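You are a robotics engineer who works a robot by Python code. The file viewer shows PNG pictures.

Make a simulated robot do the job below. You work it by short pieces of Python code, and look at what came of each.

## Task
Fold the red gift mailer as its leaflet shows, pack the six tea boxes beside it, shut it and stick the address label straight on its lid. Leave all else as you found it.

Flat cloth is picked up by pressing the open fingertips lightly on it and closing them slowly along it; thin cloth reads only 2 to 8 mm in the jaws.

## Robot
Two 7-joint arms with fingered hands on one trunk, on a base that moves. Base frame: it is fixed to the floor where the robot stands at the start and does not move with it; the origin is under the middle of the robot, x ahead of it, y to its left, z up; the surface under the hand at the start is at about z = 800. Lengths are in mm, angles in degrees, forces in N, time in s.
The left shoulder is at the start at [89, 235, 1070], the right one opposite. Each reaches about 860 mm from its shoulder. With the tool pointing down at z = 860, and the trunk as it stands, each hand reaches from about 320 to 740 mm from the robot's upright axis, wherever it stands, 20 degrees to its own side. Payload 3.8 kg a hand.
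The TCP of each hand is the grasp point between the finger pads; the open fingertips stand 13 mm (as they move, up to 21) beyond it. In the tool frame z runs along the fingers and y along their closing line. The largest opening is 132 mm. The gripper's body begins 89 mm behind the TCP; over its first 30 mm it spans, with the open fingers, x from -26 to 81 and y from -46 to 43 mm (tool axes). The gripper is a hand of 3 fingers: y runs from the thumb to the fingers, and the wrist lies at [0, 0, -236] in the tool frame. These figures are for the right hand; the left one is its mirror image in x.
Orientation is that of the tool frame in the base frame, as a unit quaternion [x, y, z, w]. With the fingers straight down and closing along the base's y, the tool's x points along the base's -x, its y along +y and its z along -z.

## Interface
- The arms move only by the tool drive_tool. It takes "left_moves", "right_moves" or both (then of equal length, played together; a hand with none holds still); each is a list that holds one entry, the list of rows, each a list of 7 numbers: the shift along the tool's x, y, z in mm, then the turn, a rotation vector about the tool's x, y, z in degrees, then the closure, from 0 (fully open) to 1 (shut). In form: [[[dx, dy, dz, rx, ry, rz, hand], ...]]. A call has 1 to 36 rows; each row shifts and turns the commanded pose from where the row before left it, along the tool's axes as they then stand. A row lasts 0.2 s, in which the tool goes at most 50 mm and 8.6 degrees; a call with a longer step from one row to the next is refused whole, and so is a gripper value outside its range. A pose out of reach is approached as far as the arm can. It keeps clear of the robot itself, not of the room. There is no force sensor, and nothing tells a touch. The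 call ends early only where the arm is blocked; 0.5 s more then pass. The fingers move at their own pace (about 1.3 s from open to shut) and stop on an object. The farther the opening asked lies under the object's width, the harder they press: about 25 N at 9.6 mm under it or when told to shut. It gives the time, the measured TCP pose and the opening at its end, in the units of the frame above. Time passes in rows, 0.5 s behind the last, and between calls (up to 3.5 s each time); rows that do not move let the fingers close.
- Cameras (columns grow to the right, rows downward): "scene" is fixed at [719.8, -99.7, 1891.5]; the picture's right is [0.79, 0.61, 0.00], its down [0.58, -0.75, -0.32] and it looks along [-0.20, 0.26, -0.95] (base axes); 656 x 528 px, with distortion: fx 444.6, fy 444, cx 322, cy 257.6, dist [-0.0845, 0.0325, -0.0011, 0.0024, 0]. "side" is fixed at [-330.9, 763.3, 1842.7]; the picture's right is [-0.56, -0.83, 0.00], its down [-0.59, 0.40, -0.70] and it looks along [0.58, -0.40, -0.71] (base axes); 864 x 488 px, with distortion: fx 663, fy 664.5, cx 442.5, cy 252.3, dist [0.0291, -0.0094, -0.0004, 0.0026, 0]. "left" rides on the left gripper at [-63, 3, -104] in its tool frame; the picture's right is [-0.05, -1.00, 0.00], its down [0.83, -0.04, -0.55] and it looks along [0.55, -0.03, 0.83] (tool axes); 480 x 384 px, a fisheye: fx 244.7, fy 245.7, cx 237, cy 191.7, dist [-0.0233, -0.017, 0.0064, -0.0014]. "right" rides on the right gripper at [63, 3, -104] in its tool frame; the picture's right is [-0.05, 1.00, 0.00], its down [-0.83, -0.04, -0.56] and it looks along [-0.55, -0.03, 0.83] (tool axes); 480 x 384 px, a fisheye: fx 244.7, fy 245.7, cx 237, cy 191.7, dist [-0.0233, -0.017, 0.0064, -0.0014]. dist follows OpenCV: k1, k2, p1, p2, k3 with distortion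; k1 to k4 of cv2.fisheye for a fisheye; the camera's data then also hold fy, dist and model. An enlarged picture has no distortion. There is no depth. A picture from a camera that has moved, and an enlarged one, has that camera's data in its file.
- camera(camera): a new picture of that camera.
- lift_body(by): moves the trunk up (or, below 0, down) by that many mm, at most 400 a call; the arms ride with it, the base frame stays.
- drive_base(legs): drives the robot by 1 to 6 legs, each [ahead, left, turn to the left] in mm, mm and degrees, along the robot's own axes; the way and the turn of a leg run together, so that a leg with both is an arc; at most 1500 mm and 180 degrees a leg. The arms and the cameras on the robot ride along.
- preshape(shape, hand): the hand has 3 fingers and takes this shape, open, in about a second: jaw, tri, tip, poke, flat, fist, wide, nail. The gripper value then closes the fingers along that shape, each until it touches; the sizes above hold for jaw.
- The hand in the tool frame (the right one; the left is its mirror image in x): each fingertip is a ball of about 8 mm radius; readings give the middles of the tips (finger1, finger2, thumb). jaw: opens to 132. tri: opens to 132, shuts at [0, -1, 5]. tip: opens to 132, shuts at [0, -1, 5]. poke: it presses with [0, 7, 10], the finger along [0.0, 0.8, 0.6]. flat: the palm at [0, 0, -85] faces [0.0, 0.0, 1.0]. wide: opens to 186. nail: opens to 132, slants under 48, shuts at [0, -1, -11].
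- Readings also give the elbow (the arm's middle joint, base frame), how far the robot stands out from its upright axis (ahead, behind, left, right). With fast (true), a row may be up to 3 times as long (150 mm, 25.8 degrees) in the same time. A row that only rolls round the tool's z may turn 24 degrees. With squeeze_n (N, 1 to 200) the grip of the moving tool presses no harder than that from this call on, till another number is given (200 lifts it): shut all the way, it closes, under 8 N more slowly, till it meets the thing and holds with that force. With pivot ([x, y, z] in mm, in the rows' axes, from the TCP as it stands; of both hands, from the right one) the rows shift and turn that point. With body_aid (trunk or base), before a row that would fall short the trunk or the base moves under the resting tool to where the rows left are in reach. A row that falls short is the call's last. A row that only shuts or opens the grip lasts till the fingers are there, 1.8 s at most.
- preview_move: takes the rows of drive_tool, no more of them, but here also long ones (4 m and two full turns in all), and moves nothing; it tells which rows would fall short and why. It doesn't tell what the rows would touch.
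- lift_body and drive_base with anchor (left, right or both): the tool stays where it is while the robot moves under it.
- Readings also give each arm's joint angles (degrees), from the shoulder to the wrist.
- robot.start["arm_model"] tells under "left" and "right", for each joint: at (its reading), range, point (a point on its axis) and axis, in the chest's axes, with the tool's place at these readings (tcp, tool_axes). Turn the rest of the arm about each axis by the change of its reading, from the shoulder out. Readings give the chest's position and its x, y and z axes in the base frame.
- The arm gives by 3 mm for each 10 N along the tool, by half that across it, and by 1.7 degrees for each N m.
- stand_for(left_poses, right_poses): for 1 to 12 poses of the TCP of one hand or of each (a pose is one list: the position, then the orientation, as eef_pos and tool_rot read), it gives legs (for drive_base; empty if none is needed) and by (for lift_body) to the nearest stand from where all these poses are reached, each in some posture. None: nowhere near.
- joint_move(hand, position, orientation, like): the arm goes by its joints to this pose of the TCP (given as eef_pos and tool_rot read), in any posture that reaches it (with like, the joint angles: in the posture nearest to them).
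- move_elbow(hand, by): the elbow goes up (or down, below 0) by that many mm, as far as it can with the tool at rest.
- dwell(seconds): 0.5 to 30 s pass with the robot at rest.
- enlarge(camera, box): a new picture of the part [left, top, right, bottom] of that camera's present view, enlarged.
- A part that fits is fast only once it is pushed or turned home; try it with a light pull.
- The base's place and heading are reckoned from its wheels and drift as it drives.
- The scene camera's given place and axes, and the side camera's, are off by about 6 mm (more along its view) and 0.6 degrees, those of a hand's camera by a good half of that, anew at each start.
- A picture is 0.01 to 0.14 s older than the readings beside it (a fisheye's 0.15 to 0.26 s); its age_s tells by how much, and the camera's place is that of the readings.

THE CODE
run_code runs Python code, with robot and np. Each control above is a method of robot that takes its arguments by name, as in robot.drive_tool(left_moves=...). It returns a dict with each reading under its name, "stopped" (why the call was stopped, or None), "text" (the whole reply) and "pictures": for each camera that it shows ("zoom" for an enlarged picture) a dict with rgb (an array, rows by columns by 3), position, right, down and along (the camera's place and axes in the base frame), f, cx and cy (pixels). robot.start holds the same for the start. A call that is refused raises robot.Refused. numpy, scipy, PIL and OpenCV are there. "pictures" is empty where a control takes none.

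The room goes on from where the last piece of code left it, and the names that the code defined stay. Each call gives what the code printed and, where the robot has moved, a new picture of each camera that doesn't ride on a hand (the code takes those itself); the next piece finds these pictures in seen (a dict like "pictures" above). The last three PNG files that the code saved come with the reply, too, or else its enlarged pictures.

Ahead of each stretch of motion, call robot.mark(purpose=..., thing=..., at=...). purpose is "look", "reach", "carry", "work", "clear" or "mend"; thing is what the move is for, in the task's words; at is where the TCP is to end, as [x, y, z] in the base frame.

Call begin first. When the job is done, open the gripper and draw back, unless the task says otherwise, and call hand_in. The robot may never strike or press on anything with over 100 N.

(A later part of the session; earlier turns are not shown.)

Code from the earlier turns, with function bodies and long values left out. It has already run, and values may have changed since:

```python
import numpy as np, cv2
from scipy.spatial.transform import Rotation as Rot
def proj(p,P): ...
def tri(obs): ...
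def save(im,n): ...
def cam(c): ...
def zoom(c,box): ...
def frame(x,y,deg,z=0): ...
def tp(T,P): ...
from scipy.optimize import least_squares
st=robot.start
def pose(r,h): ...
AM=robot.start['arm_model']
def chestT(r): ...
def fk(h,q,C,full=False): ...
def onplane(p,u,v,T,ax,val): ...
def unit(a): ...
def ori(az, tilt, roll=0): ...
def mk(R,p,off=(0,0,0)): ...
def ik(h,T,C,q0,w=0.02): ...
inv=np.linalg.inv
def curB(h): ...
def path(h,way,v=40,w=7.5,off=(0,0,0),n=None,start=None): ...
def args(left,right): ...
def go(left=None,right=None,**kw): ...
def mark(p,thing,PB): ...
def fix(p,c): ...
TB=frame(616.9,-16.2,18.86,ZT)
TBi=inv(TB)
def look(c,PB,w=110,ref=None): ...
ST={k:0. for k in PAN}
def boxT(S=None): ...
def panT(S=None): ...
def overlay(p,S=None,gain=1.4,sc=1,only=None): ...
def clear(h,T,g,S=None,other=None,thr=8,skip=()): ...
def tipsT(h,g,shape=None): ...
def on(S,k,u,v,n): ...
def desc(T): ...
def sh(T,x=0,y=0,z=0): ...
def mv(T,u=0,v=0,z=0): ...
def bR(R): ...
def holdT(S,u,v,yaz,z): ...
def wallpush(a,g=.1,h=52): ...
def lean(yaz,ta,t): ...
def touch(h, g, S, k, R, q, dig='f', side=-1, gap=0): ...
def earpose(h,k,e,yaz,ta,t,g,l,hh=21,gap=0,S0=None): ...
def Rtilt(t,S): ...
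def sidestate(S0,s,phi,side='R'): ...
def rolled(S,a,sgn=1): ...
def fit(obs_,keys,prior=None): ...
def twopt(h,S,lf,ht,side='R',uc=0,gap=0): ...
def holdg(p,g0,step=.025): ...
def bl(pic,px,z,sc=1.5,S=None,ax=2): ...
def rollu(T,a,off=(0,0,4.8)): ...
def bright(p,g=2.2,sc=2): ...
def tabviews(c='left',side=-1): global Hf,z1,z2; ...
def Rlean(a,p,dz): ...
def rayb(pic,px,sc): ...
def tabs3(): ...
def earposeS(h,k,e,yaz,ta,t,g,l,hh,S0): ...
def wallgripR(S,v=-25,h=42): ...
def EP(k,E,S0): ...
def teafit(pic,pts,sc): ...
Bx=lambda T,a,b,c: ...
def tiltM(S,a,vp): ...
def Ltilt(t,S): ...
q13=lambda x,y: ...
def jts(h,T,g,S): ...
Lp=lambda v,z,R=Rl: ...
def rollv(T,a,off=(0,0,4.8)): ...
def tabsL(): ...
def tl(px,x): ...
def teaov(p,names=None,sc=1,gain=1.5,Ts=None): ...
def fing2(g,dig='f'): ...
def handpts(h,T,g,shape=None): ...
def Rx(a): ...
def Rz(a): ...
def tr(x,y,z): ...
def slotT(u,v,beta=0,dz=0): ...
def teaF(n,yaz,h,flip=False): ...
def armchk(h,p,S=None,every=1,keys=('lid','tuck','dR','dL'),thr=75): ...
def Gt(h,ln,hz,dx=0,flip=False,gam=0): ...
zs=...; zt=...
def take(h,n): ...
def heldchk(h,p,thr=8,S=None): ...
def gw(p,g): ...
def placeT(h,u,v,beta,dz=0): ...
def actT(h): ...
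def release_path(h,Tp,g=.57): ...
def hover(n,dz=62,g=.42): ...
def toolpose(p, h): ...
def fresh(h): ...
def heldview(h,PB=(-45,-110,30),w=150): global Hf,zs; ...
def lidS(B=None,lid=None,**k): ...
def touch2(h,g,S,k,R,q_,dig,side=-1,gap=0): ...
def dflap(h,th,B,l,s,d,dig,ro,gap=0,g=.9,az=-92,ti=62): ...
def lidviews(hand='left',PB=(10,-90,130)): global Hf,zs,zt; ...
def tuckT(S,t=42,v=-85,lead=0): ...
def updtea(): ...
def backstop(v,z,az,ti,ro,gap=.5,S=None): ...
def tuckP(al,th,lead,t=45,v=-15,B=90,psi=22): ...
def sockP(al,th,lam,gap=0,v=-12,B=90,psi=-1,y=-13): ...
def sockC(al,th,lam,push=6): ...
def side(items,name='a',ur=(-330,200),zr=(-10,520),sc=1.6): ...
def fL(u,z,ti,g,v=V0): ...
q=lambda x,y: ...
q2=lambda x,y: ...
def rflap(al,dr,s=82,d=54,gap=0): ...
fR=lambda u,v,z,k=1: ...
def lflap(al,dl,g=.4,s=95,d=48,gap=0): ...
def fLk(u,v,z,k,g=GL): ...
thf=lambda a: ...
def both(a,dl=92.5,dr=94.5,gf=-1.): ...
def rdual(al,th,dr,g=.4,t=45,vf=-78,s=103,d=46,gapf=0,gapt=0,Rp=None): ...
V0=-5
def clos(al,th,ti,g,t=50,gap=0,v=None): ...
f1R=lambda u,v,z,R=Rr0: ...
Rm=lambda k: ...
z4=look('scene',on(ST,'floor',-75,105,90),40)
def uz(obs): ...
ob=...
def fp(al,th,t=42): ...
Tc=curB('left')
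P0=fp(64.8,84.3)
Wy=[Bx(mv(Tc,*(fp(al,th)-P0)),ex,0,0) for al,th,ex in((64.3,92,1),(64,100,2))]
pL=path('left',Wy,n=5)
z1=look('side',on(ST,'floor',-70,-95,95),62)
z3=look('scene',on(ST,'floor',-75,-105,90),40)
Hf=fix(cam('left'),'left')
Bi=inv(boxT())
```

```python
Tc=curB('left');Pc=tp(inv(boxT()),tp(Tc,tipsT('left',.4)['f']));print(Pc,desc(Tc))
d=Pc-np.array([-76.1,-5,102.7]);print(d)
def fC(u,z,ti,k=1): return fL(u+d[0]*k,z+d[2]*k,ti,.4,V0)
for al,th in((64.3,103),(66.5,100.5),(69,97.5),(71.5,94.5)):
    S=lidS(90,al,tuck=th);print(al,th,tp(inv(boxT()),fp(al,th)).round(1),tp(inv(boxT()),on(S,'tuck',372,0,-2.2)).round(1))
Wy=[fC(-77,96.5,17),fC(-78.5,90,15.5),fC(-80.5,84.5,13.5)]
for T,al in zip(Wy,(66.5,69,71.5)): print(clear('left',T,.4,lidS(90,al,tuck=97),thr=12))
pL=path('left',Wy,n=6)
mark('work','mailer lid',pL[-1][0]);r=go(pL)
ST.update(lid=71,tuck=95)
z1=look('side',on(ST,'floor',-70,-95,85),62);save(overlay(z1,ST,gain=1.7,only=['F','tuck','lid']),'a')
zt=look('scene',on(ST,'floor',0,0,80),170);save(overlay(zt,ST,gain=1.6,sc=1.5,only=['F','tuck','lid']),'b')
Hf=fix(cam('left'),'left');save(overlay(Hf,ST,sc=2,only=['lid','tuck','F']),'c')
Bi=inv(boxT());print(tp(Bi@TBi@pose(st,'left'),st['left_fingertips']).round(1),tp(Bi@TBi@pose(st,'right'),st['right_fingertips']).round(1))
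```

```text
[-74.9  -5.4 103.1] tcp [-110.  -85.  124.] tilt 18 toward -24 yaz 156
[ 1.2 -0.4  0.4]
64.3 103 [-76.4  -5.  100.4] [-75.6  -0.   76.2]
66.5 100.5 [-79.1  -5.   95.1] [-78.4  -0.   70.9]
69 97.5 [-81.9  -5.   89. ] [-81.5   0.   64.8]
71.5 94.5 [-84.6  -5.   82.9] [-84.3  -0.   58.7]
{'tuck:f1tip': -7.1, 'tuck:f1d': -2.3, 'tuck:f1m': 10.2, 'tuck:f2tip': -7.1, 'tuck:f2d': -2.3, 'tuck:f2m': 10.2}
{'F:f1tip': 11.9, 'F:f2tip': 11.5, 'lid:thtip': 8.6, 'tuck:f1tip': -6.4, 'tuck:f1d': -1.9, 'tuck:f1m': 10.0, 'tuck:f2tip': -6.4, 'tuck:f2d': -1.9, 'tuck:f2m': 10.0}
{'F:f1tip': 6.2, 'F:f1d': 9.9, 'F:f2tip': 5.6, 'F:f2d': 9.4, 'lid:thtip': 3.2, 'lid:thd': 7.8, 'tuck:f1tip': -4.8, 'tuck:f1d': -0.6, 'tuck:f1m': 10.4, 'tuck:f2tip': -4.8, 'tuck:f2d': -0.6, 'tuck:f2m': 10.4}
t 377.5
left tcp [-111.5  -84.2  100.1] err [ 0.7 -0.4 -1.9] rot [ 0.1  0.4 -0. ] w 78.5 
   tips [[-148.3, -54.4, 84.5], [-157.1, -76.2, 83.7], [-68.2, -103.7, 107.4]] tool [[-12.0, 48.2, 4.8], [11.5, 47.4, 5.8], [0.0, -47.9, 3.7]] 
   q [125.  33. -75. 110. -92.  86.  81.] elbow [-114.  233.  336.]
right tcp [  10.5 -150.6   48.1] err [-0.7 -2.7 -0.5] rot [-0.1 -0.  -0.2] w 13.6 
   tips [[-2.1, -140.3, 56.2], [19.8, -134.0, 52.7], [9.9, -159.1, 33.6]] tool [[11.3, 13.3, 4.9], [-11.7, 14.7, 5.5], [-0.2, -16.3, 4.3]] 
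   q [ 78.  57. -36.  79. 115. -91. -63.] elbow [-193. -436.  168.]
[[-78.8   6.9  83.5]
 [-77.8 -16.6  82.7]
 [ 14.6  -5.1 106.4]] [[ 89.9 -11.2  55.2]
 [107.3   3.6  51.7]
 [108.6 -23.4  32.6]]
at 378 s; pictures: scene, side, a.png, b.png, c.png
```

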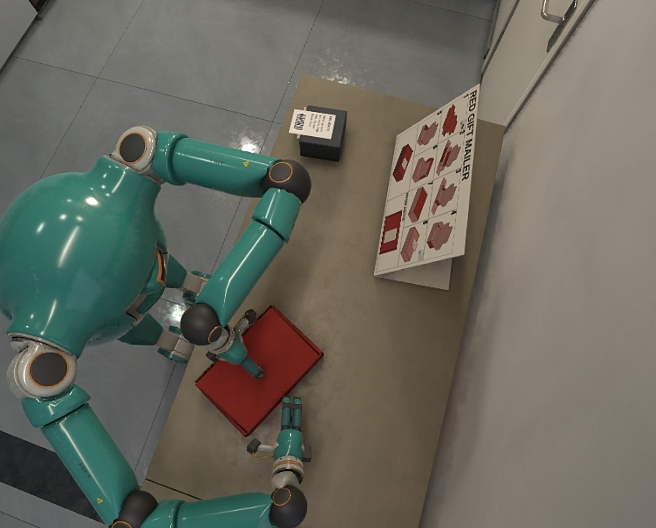

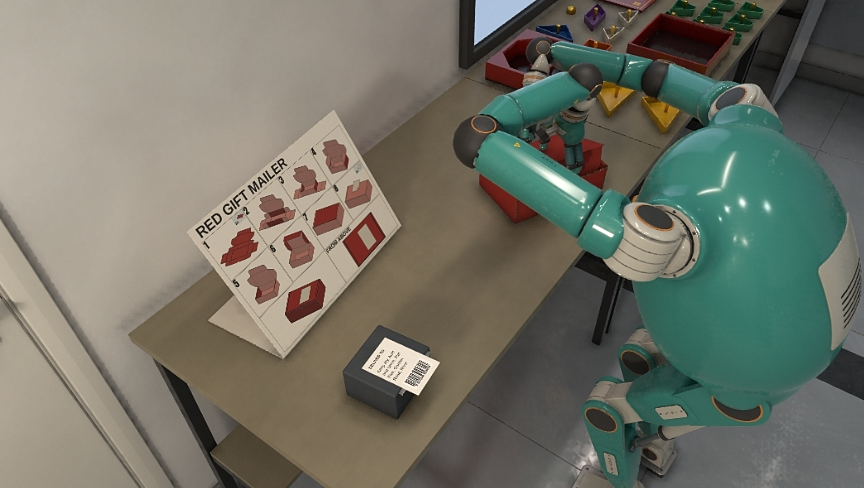

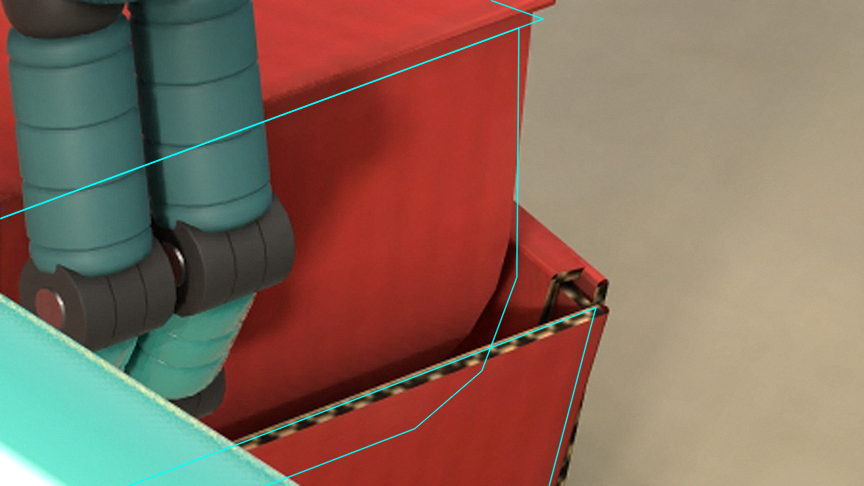

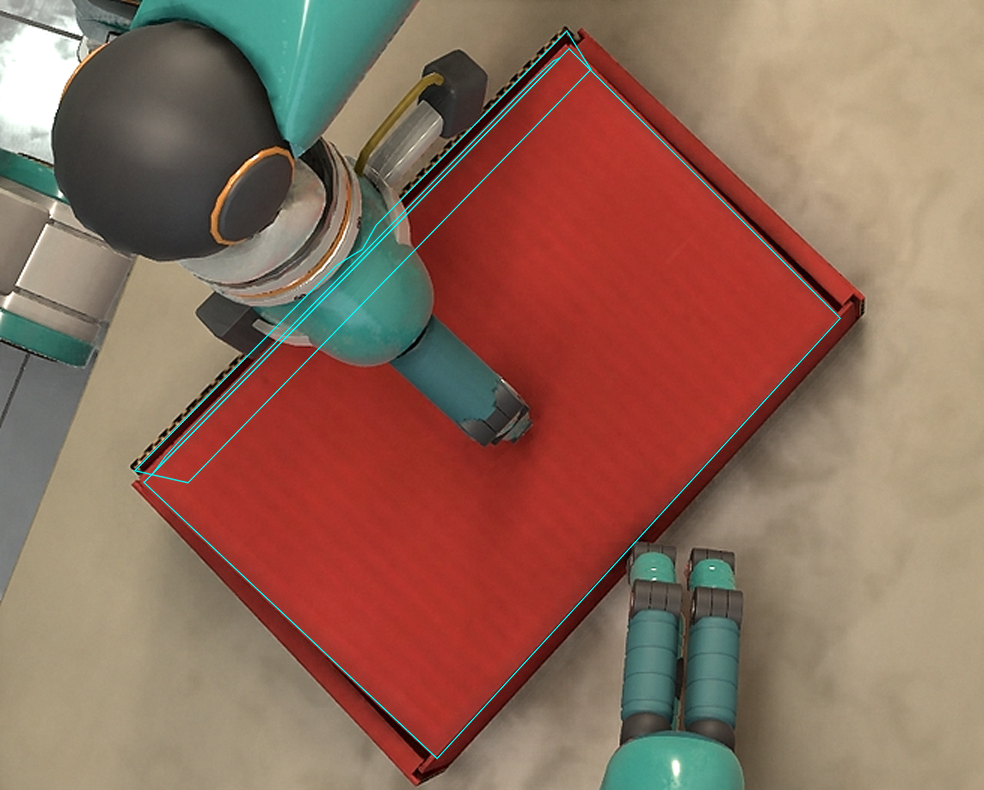

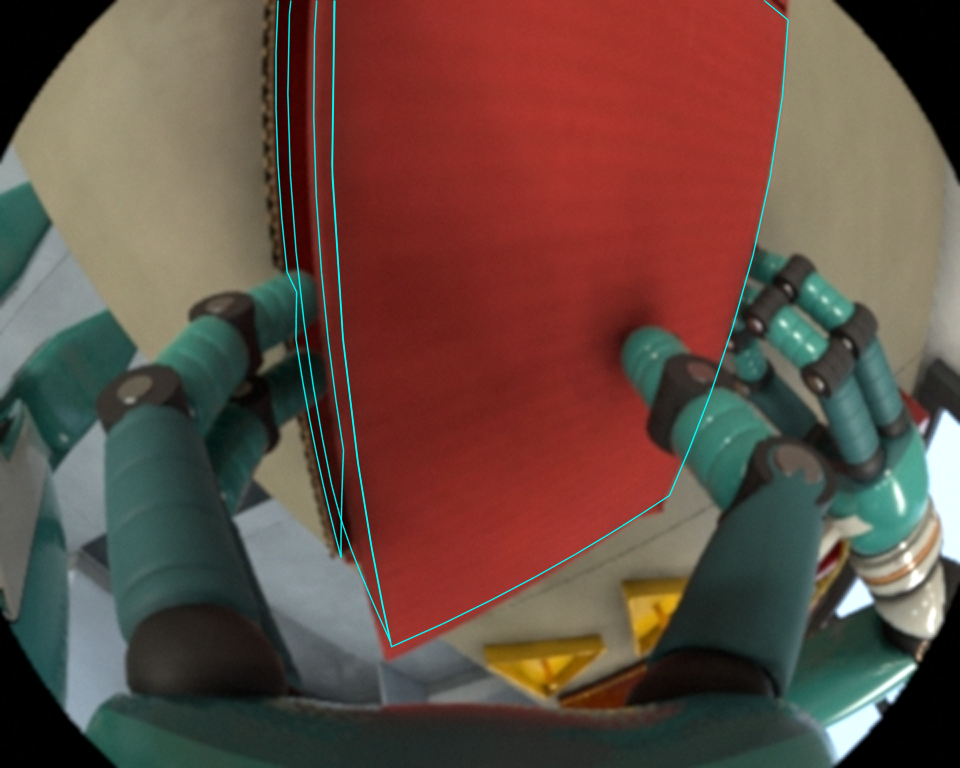

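```python
def tC(u,z,ti): return mk(bR(ori(0,ti,180)),tp(boxT(),[u,V0,z]),[0,-47.9,3.7])
print(tp(inv(boxT()),tp(curB('left'),[0,-47.9,3.7])))
Wy=[tC(8,105,11),tC(0,99.5,6.5),tC(-6,90.5,1.5),tC(-8,79.5,-2)]
for T,al in zip(Wy,(73.5,79,85.5,91)): print(tp(inv(boxT()),tp(T,tipsT('left',.4)['f'])).round(),clear('left',T,.4,lidS(90,al,tuck=170-al+6),thr=8))
pL=path('left',Wy,v=6,w=3);print(len(pL))
mark('work','mailer lid',pL[-1][0]);r=go(pL)
ST.update(lid=90,tuck=86)
z1=look('side',on(ST,'floor',-70,-95,70),62);save(overlay(z1,ST,gain=1.7,only=['F','lid']),'a')
zt=look('scene',on(ST,'floor',0,0,80),170);save(overlay(zt,ST,gain=1.6,sc=1.5,only=['F','lid']),'b')
Hf=fix(cam('left'),'left');save(overlay(Hf,ST,sc=2,only=['lid','F']),'c')
Bi=inv(boxT());print(tp(Bi@TBi@pose(st,'left'),st['left_fingertips']).round(1),tp(Bi@TBi@pose(st,'right'),st['right_fingertips']).round(1))
```

```text
[ 13.7  -5.  108.6]
[-86.  -5.  85.] {'F:f1tip': 6.3, 'F:f2tip': 5.7, 'lid:thtip': 0.7, 'lid:thd': 5.5, 'tuck:f1tip': 5.6, 'tuck:f2tip': 5.6}
[-95.  -5.  87.] {'lid:thtip': 1.0, 'lid:thd': 6.0}
[-102.   -5.   87.] {'lid:thtip': 0.6, 'lid:thd': 5.9}
[-104.   -5.   82.] {'lid:thtip': -2.2, 'lid:thd': 3.0}
7
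t 379.4
left tcp [-129.8  -74.9   87.3] err [ 2.5 -0.2  1.4] rot [-0.  -0.5  0.3] w 79.3 
   tips [[-167.4, -45.4, 83.9], [-178.8, -66.2, 83.7], [-87.6, -93.6, 81.5]] tool [[-11.6, 46.3, 4.7], [12.1, 48.2, 4.9], [-0.1, -46.3, 4.5]] 
   q [123.  30. -74. 102. -81.  91.  74.] elbow [-111.  221.  319.]
right tcp [  10.1 -149.7   48.2] err [-1.2 -1.8 -0.4] rot [-0.1 -0.  -0.2] w 14.0 
   tips [[-2.2, -138.1, 57.3], [19.4, -133.1, 52.8], [9.5, -158.2, 33.7]] tool [[10.9, 14.9, 5.0], [-11.7, 14.7, 5.5], [-0.2, -16.3, 4.3]] 
   q [ 78.  57. -36.  79. 115. -91. -63.] elbow [-193. -436.  168.]
[[ -99.9    7.2   82.9]
 [-101.6  -16.5   82.7]
 [  -7.2   -3.8   80.5]] [[ 88.9  -9.2  56.3]
 [106.5   4.2  51.8]
 [107.9 -22.7  32.7]]
at 379 s; pictures: scene, side, a.png, b.png, c.png
```

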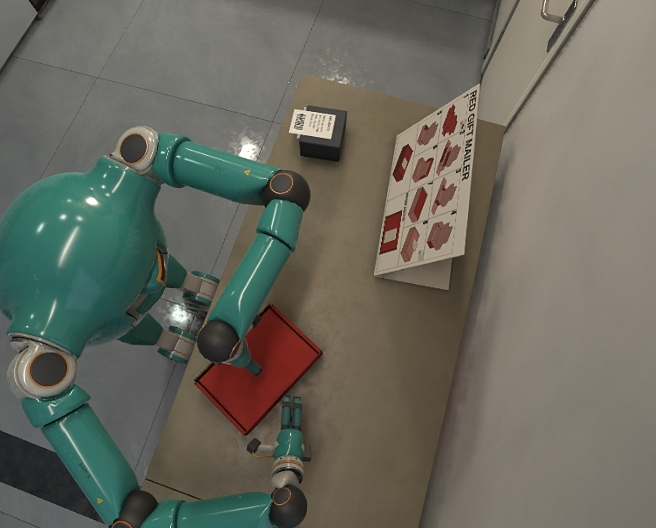

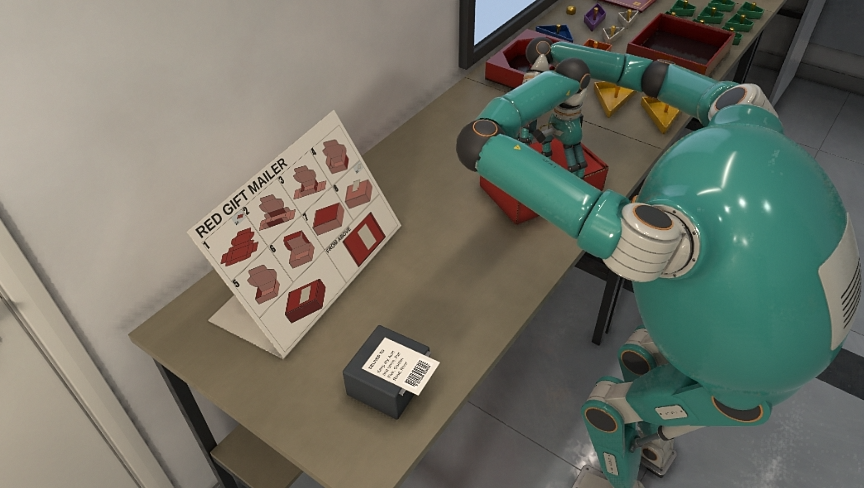

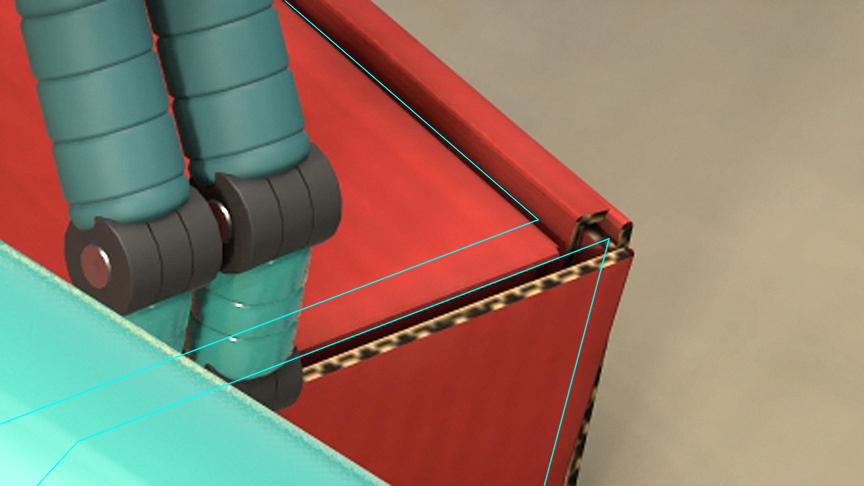

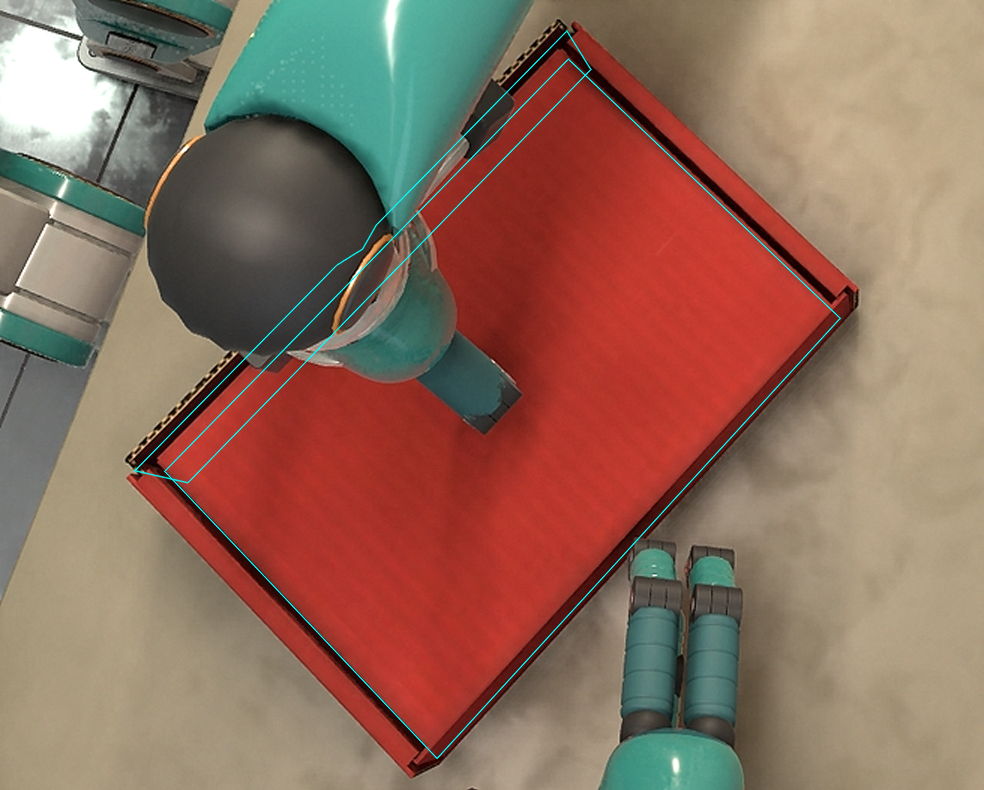

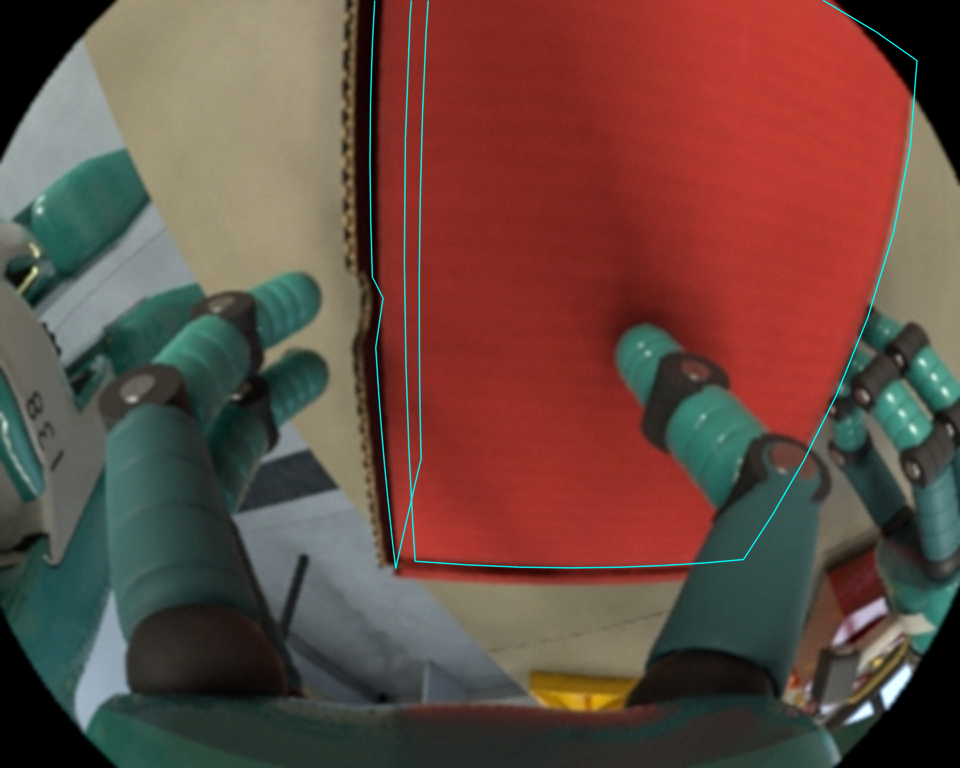

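```python
za=zoom('side',[270,170,410,330]);save(cv2.resize(za['rgb'],None,fx=2,fy=2,interpolation=cv2.INTER_CUBIC),'a');print(za['rgb'].shape)
zb=look('side',(-160,548,70),130);save(cv2.resize(zb['rgb'],None,fx=1.3,fy=1.3,interpolation=cv2.INTER_CUBIC),'b')
zc=look('scene',(-160,548,70),90);save(cv2.resize(zc['rgb'],None,fx=1.5,fy=1.5,interpolation=cv2.INTER_CUBIC),'c')
```

```text
(486, 864, 3)
at 379 s; pictures: a.png, b.png, c.png
```

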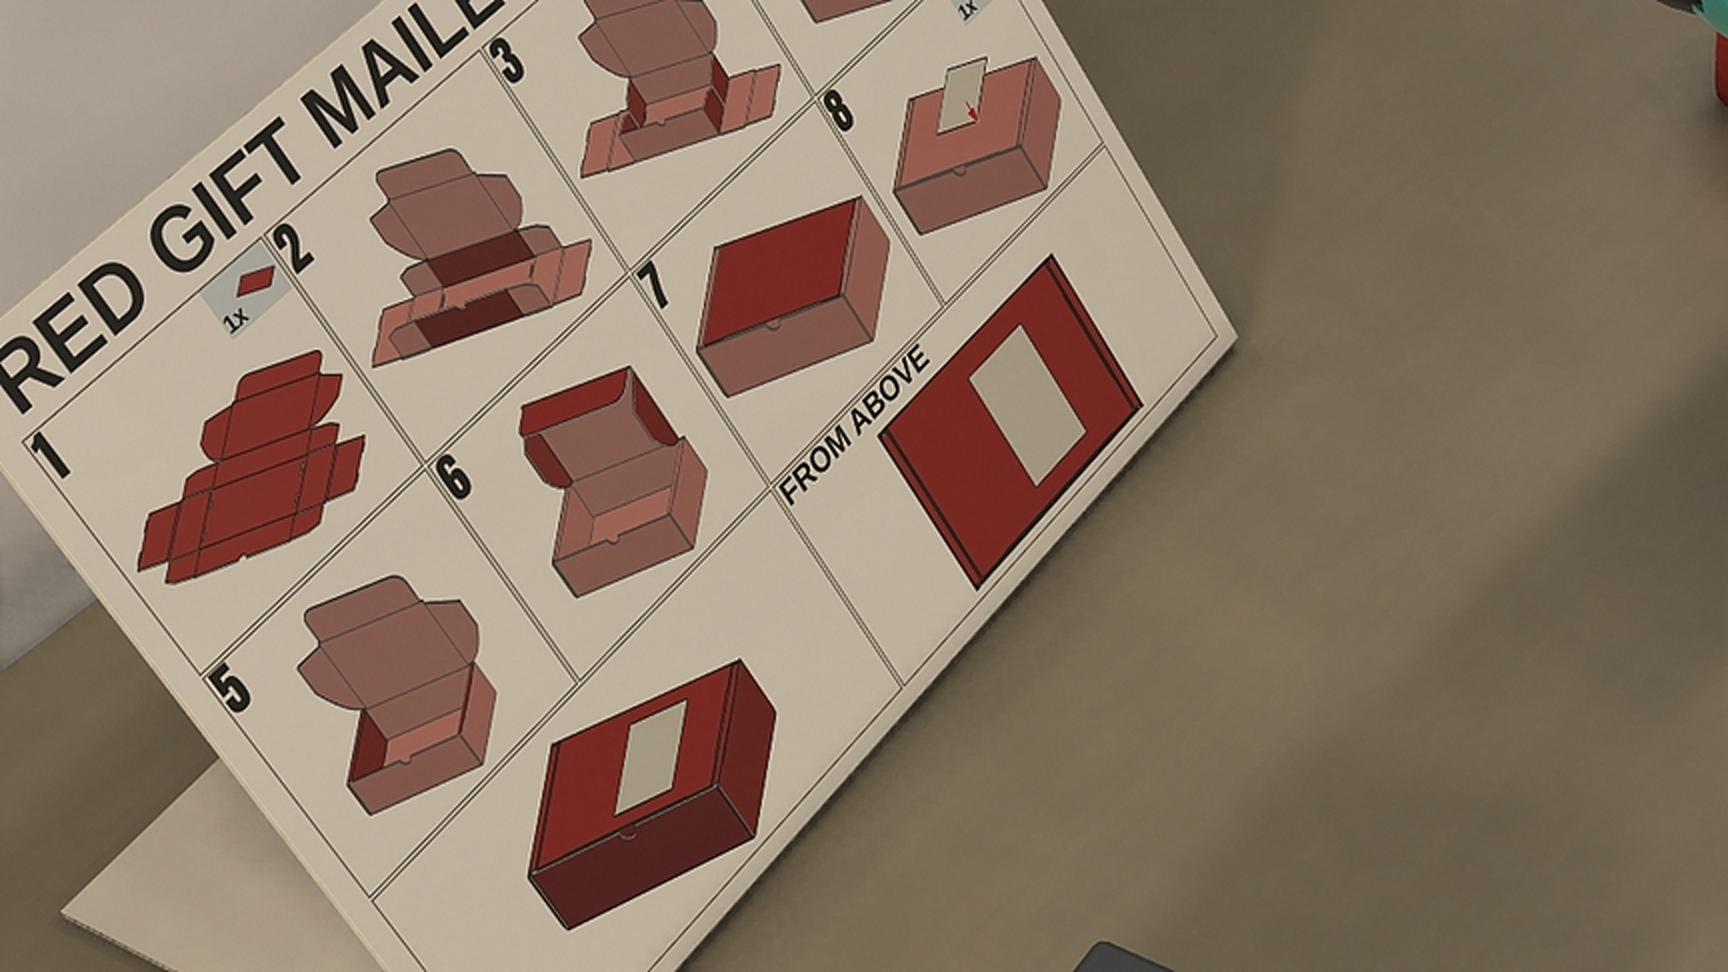

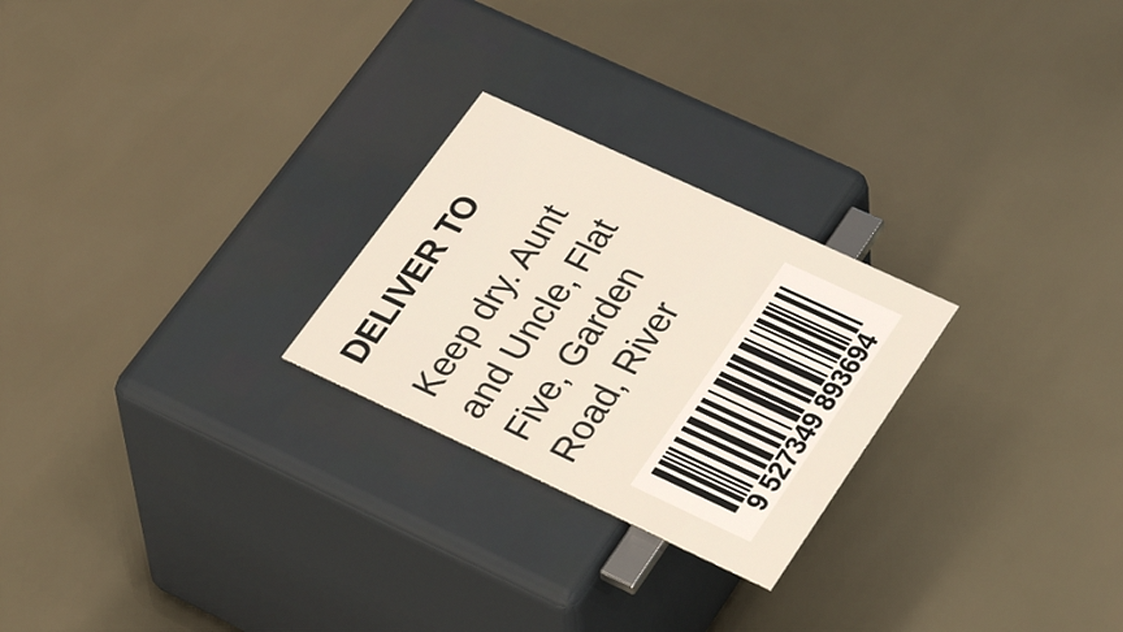

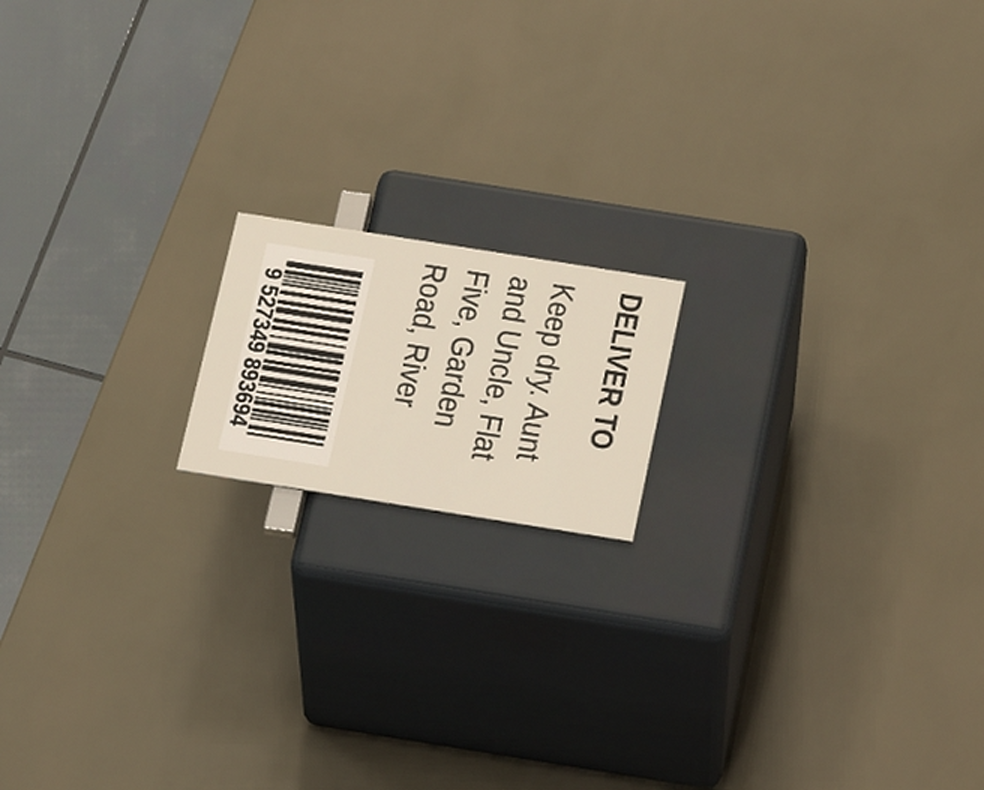

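```python
q13=lambda x,y:((x+.5)/1.3-.5,(y+.5)/1.3-.5)
cs={'FL':((282,357),(685,281)),'FR':((483,92),(632,541)),'NR':((959,306),(177,469)),'NL':((771,590),(238,212)),'barL':((633,588),(343,191)),'barR':((883,219),(264,528))}
LB={}
for k,(a,b) in cs.items():
    o=tri([(zb,)+q13(*a),(zc,)+q(*b)]) if 0 else None
    A_=np.zeros((3,3));b_=np.zeros(3)
    for p,px in((zb,q13(*a)),(zc,q(*b))):
        o=p['position'];d=unit(onplane(p,px[0],px[1],np.eye(4),2,800)-o);M=np.eye(3)-np.outer(d,d);A_+=M;b_+=M@o
    P=np.linalg.solve(A_,b_);LB[k]=tp(TBi,P);res=[np.linalg.norm(proj(p,P)-np.array(px)).round(1) for p,px in((zb,q13(*a)),(zc,q(*b)))];print(k,LB[k].round(1),res)
print(robot.start['arm_model']['left'])
```

```text
FL [-123.8  593.    75.8] [np.float64(0.2), np.float64(0.3)]
FR [-113.   518.    75.7] [np.float64(0.4), np.float64(0.4)]
NR [-225.6  501.5   75.8] [np.float64(1.3), np.float64(0.9)]
NL [-236.5  576.6   75.7] [np.float64(1.0), np.float64(0.7)]
barL [-214.1  591.7   74.3] [np.float64(1.1), np.float64(0.8)]
barR [-199.8  493.1   75. ] [np.float64(0.7), np.float64(0.6)]
{'at': [104.99, 102.57, -46.22, 99.22, -69.61, 115.16, -59.73], 'range': [[-66.0, 170.0], [-23.0, 147.0], [-147.0, 147.0], [2.0, 144.0], [-164.0, 164.0], [-115.0, 115.0], [-172.0, 172.0]], 'point': [[20.0, 173.9, 0.0], [39.7, 235.3, 24.5], [47.2, 326.8, 54.9], [80.0, 531.2, 149.5], [132.1, 514.0, 232.8], [232.7, 421.8, 382.3], [258.1, 421.8, 333.5]], 'axis': [[0.0, -0.9553, -0.2955], [-0.2586, -0.2855, 0.9228], [-0.0777, -0.9461, -0.3144], [0.8529, 0.1002, -0.5124], [-0.4972, 0.4556, -0.7384], [0.4466, 0.864, 0.2325], [-0.4619, 0.0002, 0.8869]], 'slides': [False, False, False, False, False, False, False], 'tcp': [341.9, 421.8, 172.6], 'tool_axes': [[-0.8869, -0.0007, -0.4619], [-0.0006, 1.0, -0.0005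], [0.4619, -0.0002, -0.8869]]}
at 379 s; pictures: none, as the robot has not moved
```

```python
ST.update(u=-83.2,v=-91.4,yaw=-24.3,lid=91,tuck=86)
TLab=frame(*((LB['FL']+LB['FR']+LB['NR']+LB['NL'])/4)[:2],8.25,75.8);print(TLab[:3,3])
def grip(dl,under='th',e=11,y=0):
    # tool pose in the label frame
    return mk(ori(dl,90,0 if under=='th' else 180),[-56.9+e,y,0],[0,-.5,4.6])
def labAt(beta,dz=0,S=None):
    Tb=boxT(S);R=Rot.from_euler('y',beta,degrees=True).as_matrix();return Tb@mk(R,[2+56.9,0,75.3+dz],[56.9,0,0])
def pq(T): W=TB@T;return [float(x) for x in list(W[:3,3])+list(Rot.from_matrix(W[:3,:3]).as_quat())]
C=chestT(st)
for under in('th','f'):
  for dl in(0,-20,-35,-50):
    G=grip(dl,under);P1=TLab@G;P2=labAt(25)@G
    r=robot.stand_for(left_poses=[pq(P1),pq(sh(P1,z=-50)),pq(P2),pq(sh(P2,z=-50))])
    print(under,dl,'wr',tp(P1,[0,0,-236]).round(),tp(P2,[0,0,-236]).round(),r.get('legs'),r.get('by'),r['text'][:150])
```

```text
[-174.7  547.3   75.8]
th 0 wr [-458.  506.   76.] [-313.   12.  222.] [[-75.0, 0.0, 0.0]] 0.0 legs: [[-75.0, 0.0, 0.0]]
by: 0.0
th -20 wr [-456.  590.   76.] [-267.   82.  216.] [] 100.0 legs: []
by: 100.0
th -35 wr [-435.  649.   76.] [-220.  122.  203.] [[0.0, 75.0, 0.0]] 0.0 legs: [[0.0, 75.0, 0.0]]
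by: 0.0
th -50 wr [-400.  701.   76.] [-166.  148.  186.] [[0.0, 75.0, 0.0]] 0.0 legs: [[0.0, 75.0, 0.0]]
by: 0.0
f 0 wr [-458.  506.   75.] [-313.   13.  221.] [[-75.0, 0.0, 0.0]] 0.0 legs: [[-75.0, 0.0, 0.0]]
by: 0.0
f -20 wr [-456.  590.   75.] [-268.   82.  215.] [] 100.0 legs: []
by: 100.0
f -35 wr [-435.  649.   75.] [-221.  122.  203.] [[0.0, 75.0, 0.0]] 0.0 legs: [[0.0, 75.0, 0.0]]
by: 0.0
f -50 wr [-400.  701.   75.] [-167.  148.  185.] [[0.0, 75.0, 0.0]] 0.0 legs: [[0.0, 75.0, 0.0]]
by: 0.0
at 379 s; pictures: scene, side
```

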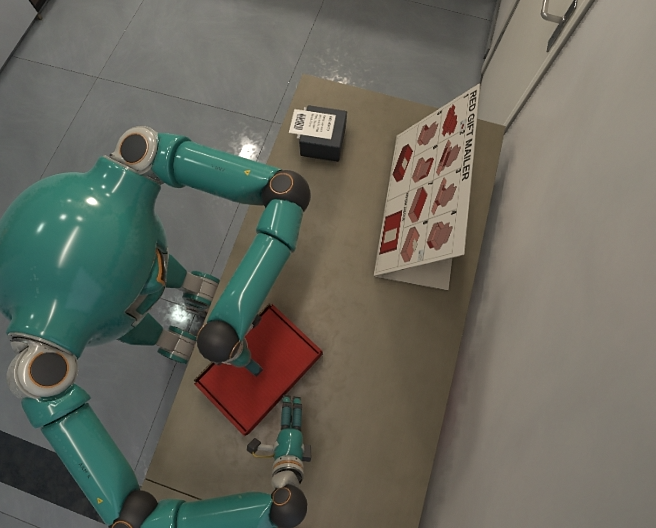

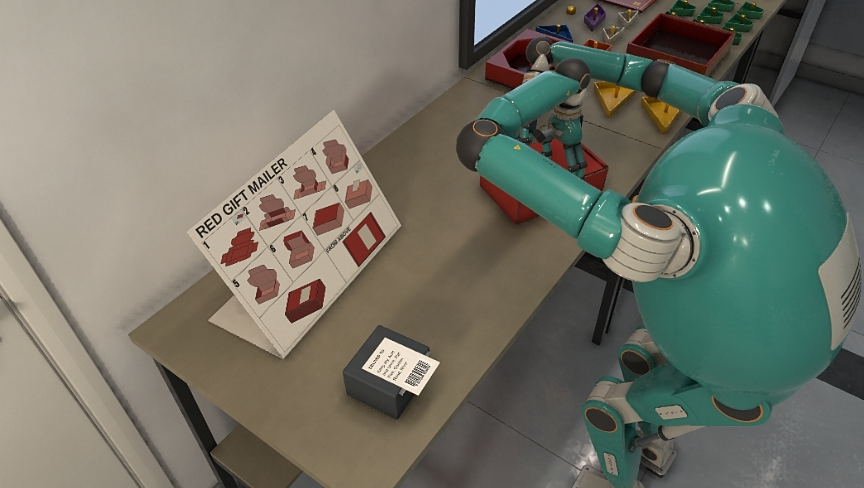

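```python
print(tp(TBi,C[:3,3]),(TBi@C)[:3,:3].round(2),{k:st[k] for k in st if 'base' in k or 'stand' in k})
def Cat(du,dv,dz=0,yaw=0):
    Bs=frame(-520,0,0,0);return TB@Bs@frame(du,dv,yaw,dz)@inv(Bs)@TBi@C
lo,hi=np.array(AM['left']['range']).T
def sim(p,Cc,q0,h='left',every=4):
    q_=np.array(q0,float);worst=0;mm=99;out=[]
    for i,(T,g) in enumerate(p):
        q_,e=ik(h,TB@T,Cc,q_,w=.05);worst=max(worst,e);m=np.minimum(q_-lo,hi-q_);mm=min(mm,m.min());out.append((q_.round().astype(int),tp(TBi,fk(h,q_,Cc,True)[1][3]).round().astype(int),round(e,1)))
    return worst,mm,out
for under in ('f','th'):
  for du,dv,dl in((-120,0,0),(-160,0,0),(-120,0,-15),(-80,60,-25),(0,0,-25)):
    G=grip(dl,under);P1=TLab@G;P2=labAt(25)@G;Cc=Cat(du,dv)
    for nm,P in(('pick',P1),('place',P2)):
        best=[]
        for q0 in([60,60,-60,100,-150,60,100],[0,40,-30,110,-150,60,100],[0,30,0,110,0,-60,-60],[60,30,-60,110,30,-60,-90],[60,60,-60,100,-150,60,-80],[0,30,0,110,0,-60,110]):
            q_,e=ik('left',TB@P,Cc,np.array(q0,float),w=.05)
            if e<1: best.append((q_.round().astype(int).tolist(),tp(TBi,fk('left',q_,Cc,True)[1][3]).round().astype(int).tolist()))
        print(under,du,dv,dl,nm,best[:3])
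```

```text
[-476.7   -2.1  266.3] [[ 0.9 -0.   0.5]
 [ 0.   1.   0. ]
 [-0.5  0.   0.9]] {'stands out': [652.0, 280.0, 307.0, 511.0]}
f -120 0 0 pick [([-17, 38, 35, 123, -163, 3, 35], [-752, 450, 80]), ([-17, 38, 35, 123, -163, 3, 35], [-752, 450, 80]), ([-19, 40, 33, 123, -35, -4, -91], [-754, 459, 93])]
f -120 0 0 place [([107, 40, -79, 128, -163, 85, 92], [-235, 300, 243]), ([106, 40, -78, 128, -163, 86, 91], [-235, 301, 239]), ([73, 22, -46, 127, 1, -92, -130], [-307, 261, 55])]
f -160 0 0 pick [([-10, 40, 32, 120, -163, 7, 34], [-754, 462, 62]), ([-10, 40, 32, 120, -163, 7, 34], [-754, 462, 63]), ([-14, 47, 29, 120, -36, -9, -88], [-756, 484, 94])]
f -160 0 0 place [([103, 41, -74, 121, -163, 79, 85], [-279, 310, 226]), ([102, 41, -73, 121, -163, 79, 84], [-280, 310, 221]), ([75, 23, -43, 120, 5, -86, -131], [-339, 267, 65])]
f -120 0 -15 pick [([-26, 53, 33, 111, -163, -19, 46], [-740, 504, 156]), ([-26, 53, 33, 111, -163, -19, 46], [-740, 504, 156]), ([-19, 44, 38, 112, -24, 20, -98], [-742, 476, 105])]
f -120 0 -15 place [([91, 47, -64, 129, -161, 65, 74], [-267, 363, 182]), ([73, 34, -43, 128, -161, 72, 51], [-304, 331, 80]), ([71, 32, -41, 128, 19, -73, -132], [-311, 323, 67])]
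f -80 60 -25 pick [([-35, 54, 32, 117, -163, -29, 45], [-723, 561, 189]), ([-35, 54, 32, 117, -163, -29, 45], [-723, 561, 189]), ([-25, 41, 38, 117, -22, 30, -100], [-733, 521, 117])]
f -80 60 -25 place [([92, 41, -65, 127, -161, 59, 74], [-218, 391, 171]), ([74, 29, -46, 126, -159, 67, 50], [-262, 360, 70]), ([72, 28, -45, 126, 21, -68, -132], [-267, 355, 61])]
f 0 0 -25 pick [([-45, 52, 35, 106, -163, -48, 47], [-674, 487, 231]), ([-46, 52, 35, 106, -163, -48, 47], [-675, 487, 231]), ([-32, 37, 46, 107, -17, 48, -103], [-689, 440, 139])]
f 0 0 -25 place []
th -120 0 0 pick [([-23, 46, 31, 123, -71, -10, 128], [-753, 479, 122]), ([-23, 46, 31, 123, -71, -10, 128], [-753, 480, 123]), ([1, 16, 50, 124, 77, -32, -39], [-695, 352, -24])]
th -120 0 0 place [([46, -22, -21, 125, -21, -83, -4], [-483, 80, -15]), ([47, -22, -21, 125, -21, -83, -4], [-483, 80, -15]), ([107, 40, -79, 128, -163, 86, -89], [-235, 301, 241])]
th -160 0 0 pick [([-19, 54, 26, 120, -61, -16, 122], [-752, 509, 133]), ([5, 21, 45, 121, -112, 28, 149], [-710, 377, -22]), ([5, 21, 46, 121, 68, -29, -32], [-707, 374, -25])]
th -160 0 0 place [([52, -22, -14, 119, -17, -80, -5], [-498, 77, -4]), ([52, -22, -14, 119, -17, -80, -5], [-498, 77, -4]), ([103, 41, -74, 121, -163, 79, -96], [-279, 310, 224])]
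th -120 0 -15 pick [([5, 21, 57, 113, -79, 50, 122], [-671, 381, -20]), ([12, 17, 63, 113, 96, -58, -57], [-640, 359, -39]), ([-33, 63, 29, 111, 49, 26, 19], [-724, 528, 209])]
th -120 0 -15 place [([109, 52, -84, 129, 16, -59, 94], [-252, 359, 273]), ([49, -22, -8, 127, 2, -87, -15], [-470, 83, -13]), ([49, -18, -10, 127, 4, -86, -11], [-460, 102, -19])]
th -80 60 -25 pick [([0, 18, 58, 118, -70, 57, 117], [-666, 423, -15]), ([-3, 20, 55, 118, -67, 54, 115], [-677, 432, -5]), ([6, 14, 63, 119, 105, -66, -60], [-634, 402, -36])]
th -80 60 -25 place [([114, 46, -89, 127, 12, -53, 102], [-199, 382, 287]), ([47, -22, -14, 125, 9, -85, -12], [-441, 143, -16]), ([47, -21, -15, 125, 9, -85, -11], [-438, 147, -17])]
th 0 0 -25 pick [([-4, 18, 70, 108, -59, 71, 110], [-610, 368, 0]), ([3, 16, 76, 108, 115, -78, -65], [-576, 357, -22]), ([-53, 61, 31, 106, 33, 53, 34], [-649, 508, 276])]
th 0 0 -25 place []
at 379 s; pictures: none, as the robot has not moved
```

```python
def ikb(h,T,Cc,qc):
    # posture with the best margin, J6 on the present side
    l,u_=np.array(AM[h]['range'],float).T;l=l.copy();u_=u_.copy()
    if h=='left': l[5]=10
    else: u_[5]=-10
    def f(q_):
        G=fk(h,q_,Cc);m=np.minimum(q_-l,u_-q_)
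        return np.concatenate([G[:3,3]-T[:3,3],np.degrees(cv2.Rodrigues(T[:3,:3].T@G[:3,:3])[0].ravel())*3,.02*np.maximum(0,35-m),.002*(q_-qc)])
    s=least_squares(f,np.clip(qc,l+2,u_-2),bounds=(l,u_),max_nfev=40);q_=s.x
    return q_,np.linalg.norm(s.fun[:6]),np.minimum(q_-l,u_-q_).min()
res=[]
for du,dv,yw in((-150,0,0),(-250,0,0),(-250,120,0),(-200,200,0),(-150,100,20),(-250,100,15),(-200,0,25),(-300,200,0)):
    Cc=Cat(du,dv,0,yw)
    for dl,pit in((0,0),(0,12),(-20,0),(-20,12)):
        G=grip(dl,'f');P1=TLab@mk(Rot.from_euler('y',pit,degrees=True).as_matrix(),[-46,0,0],[-46,0,0])@G;P2=labAt(27)@G
        a=ikb('left',TB@P1,Cc,np.array([60,60,-50,110,-130,50,60.]));b=ikb('left',TB@P2,Cc,np.array([110,40,-75,110,-140,80,85.]))
        print(du,dv,yw,dl,pit,'|',a[0].round().astype(int),round(a[1],1),round(a[2]),'|',b[0].round().astype(int),round(b[1],1),round(b[2]))
```

```text
-150 0 0 0 0 | [   1   22   45  122 -110   26  -31] 0.1 16 | [ 130   42 -101  122 -155   70  110] 0.0 9
-150 0 0 0 12 | [  -9   39   41  126 -133   29    7] 0.0 18 | [ 130   42 -101  122 -155   70  110] 0.0 9
-150 0 0 -20 0 | [ -3  37  45 106 -57  37 -71] 0.0 27 | [  82   44  -49  121 -149   58   54] 0.0 15
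-150 0 0 -20 12 | [-14  51  42 109 -59  28 -55] 0.1 18 | [  82   44  -49  121 -149   58   54] 0.0 15
-250 0 0 0 0 | [  19   25   41  110 -124   30  -27] 0.0 20 | [ 118   42  -89  103 -153   58   90] 0.0 11
-250 0 0 0 12 | [  17   35   38  114 -136   42   -5] 0.0 28 | [ 118   42  -89  103 -153   58   90] 0.0 11
-250 0 0 -20 0 | [ 10  47  33  94 -59  30 -70] 0.1 20 | [  91   44  -54   99 -137   42   45] 0.0 27
-250 0 0 -20 12 | [  9  52  35  98 -80  34 -41] 0.1 24 | [  91   44  -54   99 -137   42   45] 0.0 27
-250 120 0 0 0 | [  27    1   38  126 -144   40  -29] 0.0 18 | [ 124   22  -91   82 -148   58   91] 0.0 16
-250 120 0 0 12 | [  24   17   30  130 -158   54   -1] 0.0 6 | [ 124   22  -91   82 -148   58   91] 0.0 16
-250 120 0 -20 0 | [   8   42   23  115 -100   17  -33] 0.0 7 | [ 102   28  -65   84 -145   42   57] 0.0 19
-250 120 0 -20 12 | [   7   51   24  118 -119   26    0] 0.0 16 | [ 102   28  -65   84 -145   42   57] 0.0 19
-200 200 0 0 0 | [  17  -13   28  139 -153   38  -30] 0.0 5 | [ 129    8  -93   74 -144   61   95] 0.0 20
-200 200 0 0 12 | [  24   -8   29  144 -164   59  -18] 3.2 0 | [ 129    8  -93   74 -144   61   95] 0.0 20
-200 200 0 -20 0 | [   9   16   27  132 -119   34  -31] 0.0 12 | [ 115   19  -79   81 -150   43   78] 0.0 14
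-200 200 0 -20 12 | [   8   31   25  136 -135   42    1] 0.0 8 | [ 115   19  -79   81 -150   43   78] 0.0 14
-150 100 20 0 0 | [  23    9   16  127 -144   37  -22] 0.1 17 | [ 139    3  -98   86 -145   54  104] 0.0 19
-150 100 20 0 12 | [  26   22   12  131 -156   52    2] 0.0 8 | [ 139    3  -98   86 -145   54  104] 0.0 19
-150 100 20 -20 0 | [ 21  37  11 116 -96  27 -42] 0.0 17 | [ 108   11  -71   88 -147   43   61] 0.0 17
-150 100 20 -20 12 | [  21   58    4  120 -114   24   -4] 0.0 14 | [ 108   11  -71   88 -147   43   61] 0.0 17
-250 100 15 0 0 | [  35    8   20  115 -149   35  -22] 0.0 15 | [ 126    5  -89   67 -145   47   82] 0.0 19
-250 100 15 0 12 | [  35   31    6  118 -164   48   16] 0.0 0 | [ 126    5  -89   67 -145   47   82] 0.0 19
-250 100 15 -20 0 | [ 31  46   2 104 -98  17 -35] 0.0 7 | [ 106    8  -62   66 -133   36   36] 0.0 26
-250 100 15 -20 12 | [  33   53    1  108 -117   28   -5] 0.0 18 | [ 106    8  -62   66 -133   36   36] 0.0 26
-200 0 25 0 0 | [  38   22   15  103 -129   31  -28] 0.1 21 | [ 122   13  -85   87 -150   50   81] 0.0 14
-200 0 25 0 12 | [  40   40    4  107 -143   39    4] 0.0 21 | [ 122   13  -85   87 -150   50   81] 0.0 14
-200 0 25 -20 0 | [ 41  42   6  88 -73  34 -64] 0.1 24 | [  99   13  -58   82 -130   41   28] 0.0 31
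-200 0 25 -20 12 | [ 43  55  -3  92 -83  33 -39] 0.0 23 | [  99   13  -58   82 -130   41   28] 0.0 31
-300 200 0 0 0 | [  37  -12   34  124 -157   39  -35] 0.0 7 | [ 128    1  -98   44 -133   41   80] 0.0 24
-300 200 0 0 12 | [  57  -23   55  128 -164   63  -48] 4.3 0 | [ 128    1  -98   44 -133   41   80] 0.0 24
-300 200 0 -20 0 | [  22   29   18  117 -131   27  -16] 0.1 17 | [ 105    6  -51   50 -139   36   32] 0.0 25
-300 200 0 -20 12 | [  23   40   15  120 -141   39    9] 0.0 23 | [ 105    6  -51   50 -139   36   32] 0.0 25
at 379 s; pictures: none, as the robot has not moved
```

```python
DU=230;DL=-18
G=grip(DL,'f',e=10.5);P1=TLab@G;P2=labAt(26)@G
print(desc(P1),desc(P2))
S91=lidS(90,90.5,tuck=86)
print(clear('left',P2,1,S91,thr=15,skip=('other',)),clear('left',P2,.9,S91,thr=15,skip=('other',)))
Tc=curB('left');sU=lambda T:mv(T,DU,0,0)
Ppre=sh(P1,z=-45)
W=[mv(Tc,0,8,60),mk(ori(-15,40,180),[-85,150,215]),mk(ori(-12,75,180),[-55,400,200]),sU(mv(Ppre,0,0,95)),sU(Ppre),sU(P1),sU(mv(P1,-15,0,50)),sU(mk(ori(-25,80,180),[-200,300,190])),sU(mv(P2,-10,10,40)),sU(P2),sU(sh(P2,z=-40))]
r=robot.preview_move(**args([(T,.4) for T in W],None));print(r['text'][:900])
pp=path('left',W,v=40);w_,m_,o_=sim(pp,C,st['left_joint angles']);print(w_,m_)
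for x in o_[::4]: print(x)
Dn=fix(cam('side'),'side');im=Dn['rgb'].copy()
for u in(-800,-1050,-1200):
    for v in(-350,0,350,600):
        px=proj(Dn,tp(TB,[u,v,-802]));print(u,v,px.round());cv2.circle(im,(int(px[0]),int(px[1])),4,(255,255,0),-1)
save(im,'a')
```

```text
tcp [-225.  541.   75.] tilt 90 toward -10 yaz -126 tcp [-117.  -74.  123.] tilt 65 toward -44 yaz 156
{} {'lid:f1m': 14.0}
left hand would fall short: row 2, 3, 4, 5, 6, 7, 8 (row 2: joint 4, 6 at its end (1 is at the shoulder); short by 9.0 mm and 2.0 degrees; another posture of the arm reaches the last pose; with body_aid the robot looks for a place from which the rows are in reach)
left fingertips at the last pose, as now bent (base frame): [[703.0, -23.0, 895.0], [694.0, -45.0, 898.0], [739.0, -38.0, 982.0]]
22.752011849079878 1.0000000000000284
(array([124,  31, -73, 101, -79,  92,  74]), array([-111,  221,  328]), np.float64(0.0))
(array([129,  54, -64, 123, -81,  94,  79]), array([-144,  340,  381]), np.float64(0.0))
(array([  84,   62,  -10,  143, -104,  114,   65]), array([-194,  449,  218]), np.float64(13.5))
(array([ -63,   87,   87,  143, -135,   27,   64]), array([-511,  548,  358]), np.float64(8.0))
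(array([ -38,   72,   53,  123, -158,   -1,   62]), array([-573,  546,  258]), np.float64(0.0))
(array([ -17,   63,   29,  103, -163,  -19,   51]), array([-557,  534,  160]), np.float64(0.0))
(array([ -19,   72,   35,  110, -159,   -9,   55]), array([-532,  551,  201]), np.float64(0.0))
(array([ -11,   84,   32,  126, -156,    9,   60]), array([-471,  564,  239]), np.float64(0.0))
(array([  42,   88,  -13,  133, -148,   30,   59]), array([-346,  547,  234]), np.float64(0.1))
(array([  76,   62,  -37,  125, -140,   52,   49]), array([-209,  452,  177]), np.float64(0.0))
(array([  85,   41,  -48,  105, -144,   51,   46]), array([-151,  343,  147]), np.float64(0.0))
-800 -350 [765. 440.]
-800 0 [723. 534.]
-800 350 [670. 651.]
-800 600 [624. 754.]
-1050 -350 [855. 489.]
-1050 0 [820. 595.]
-1050 350 [776. 728.]
-1050 600 [738. 848.]
-1200 -350 [915. 521.]
-1200 0 [885. 635.]
-1200 350 [848. 780.]
-1200 600 [815. 911.]
at 379 s; pictures: scene, side, a.png
```

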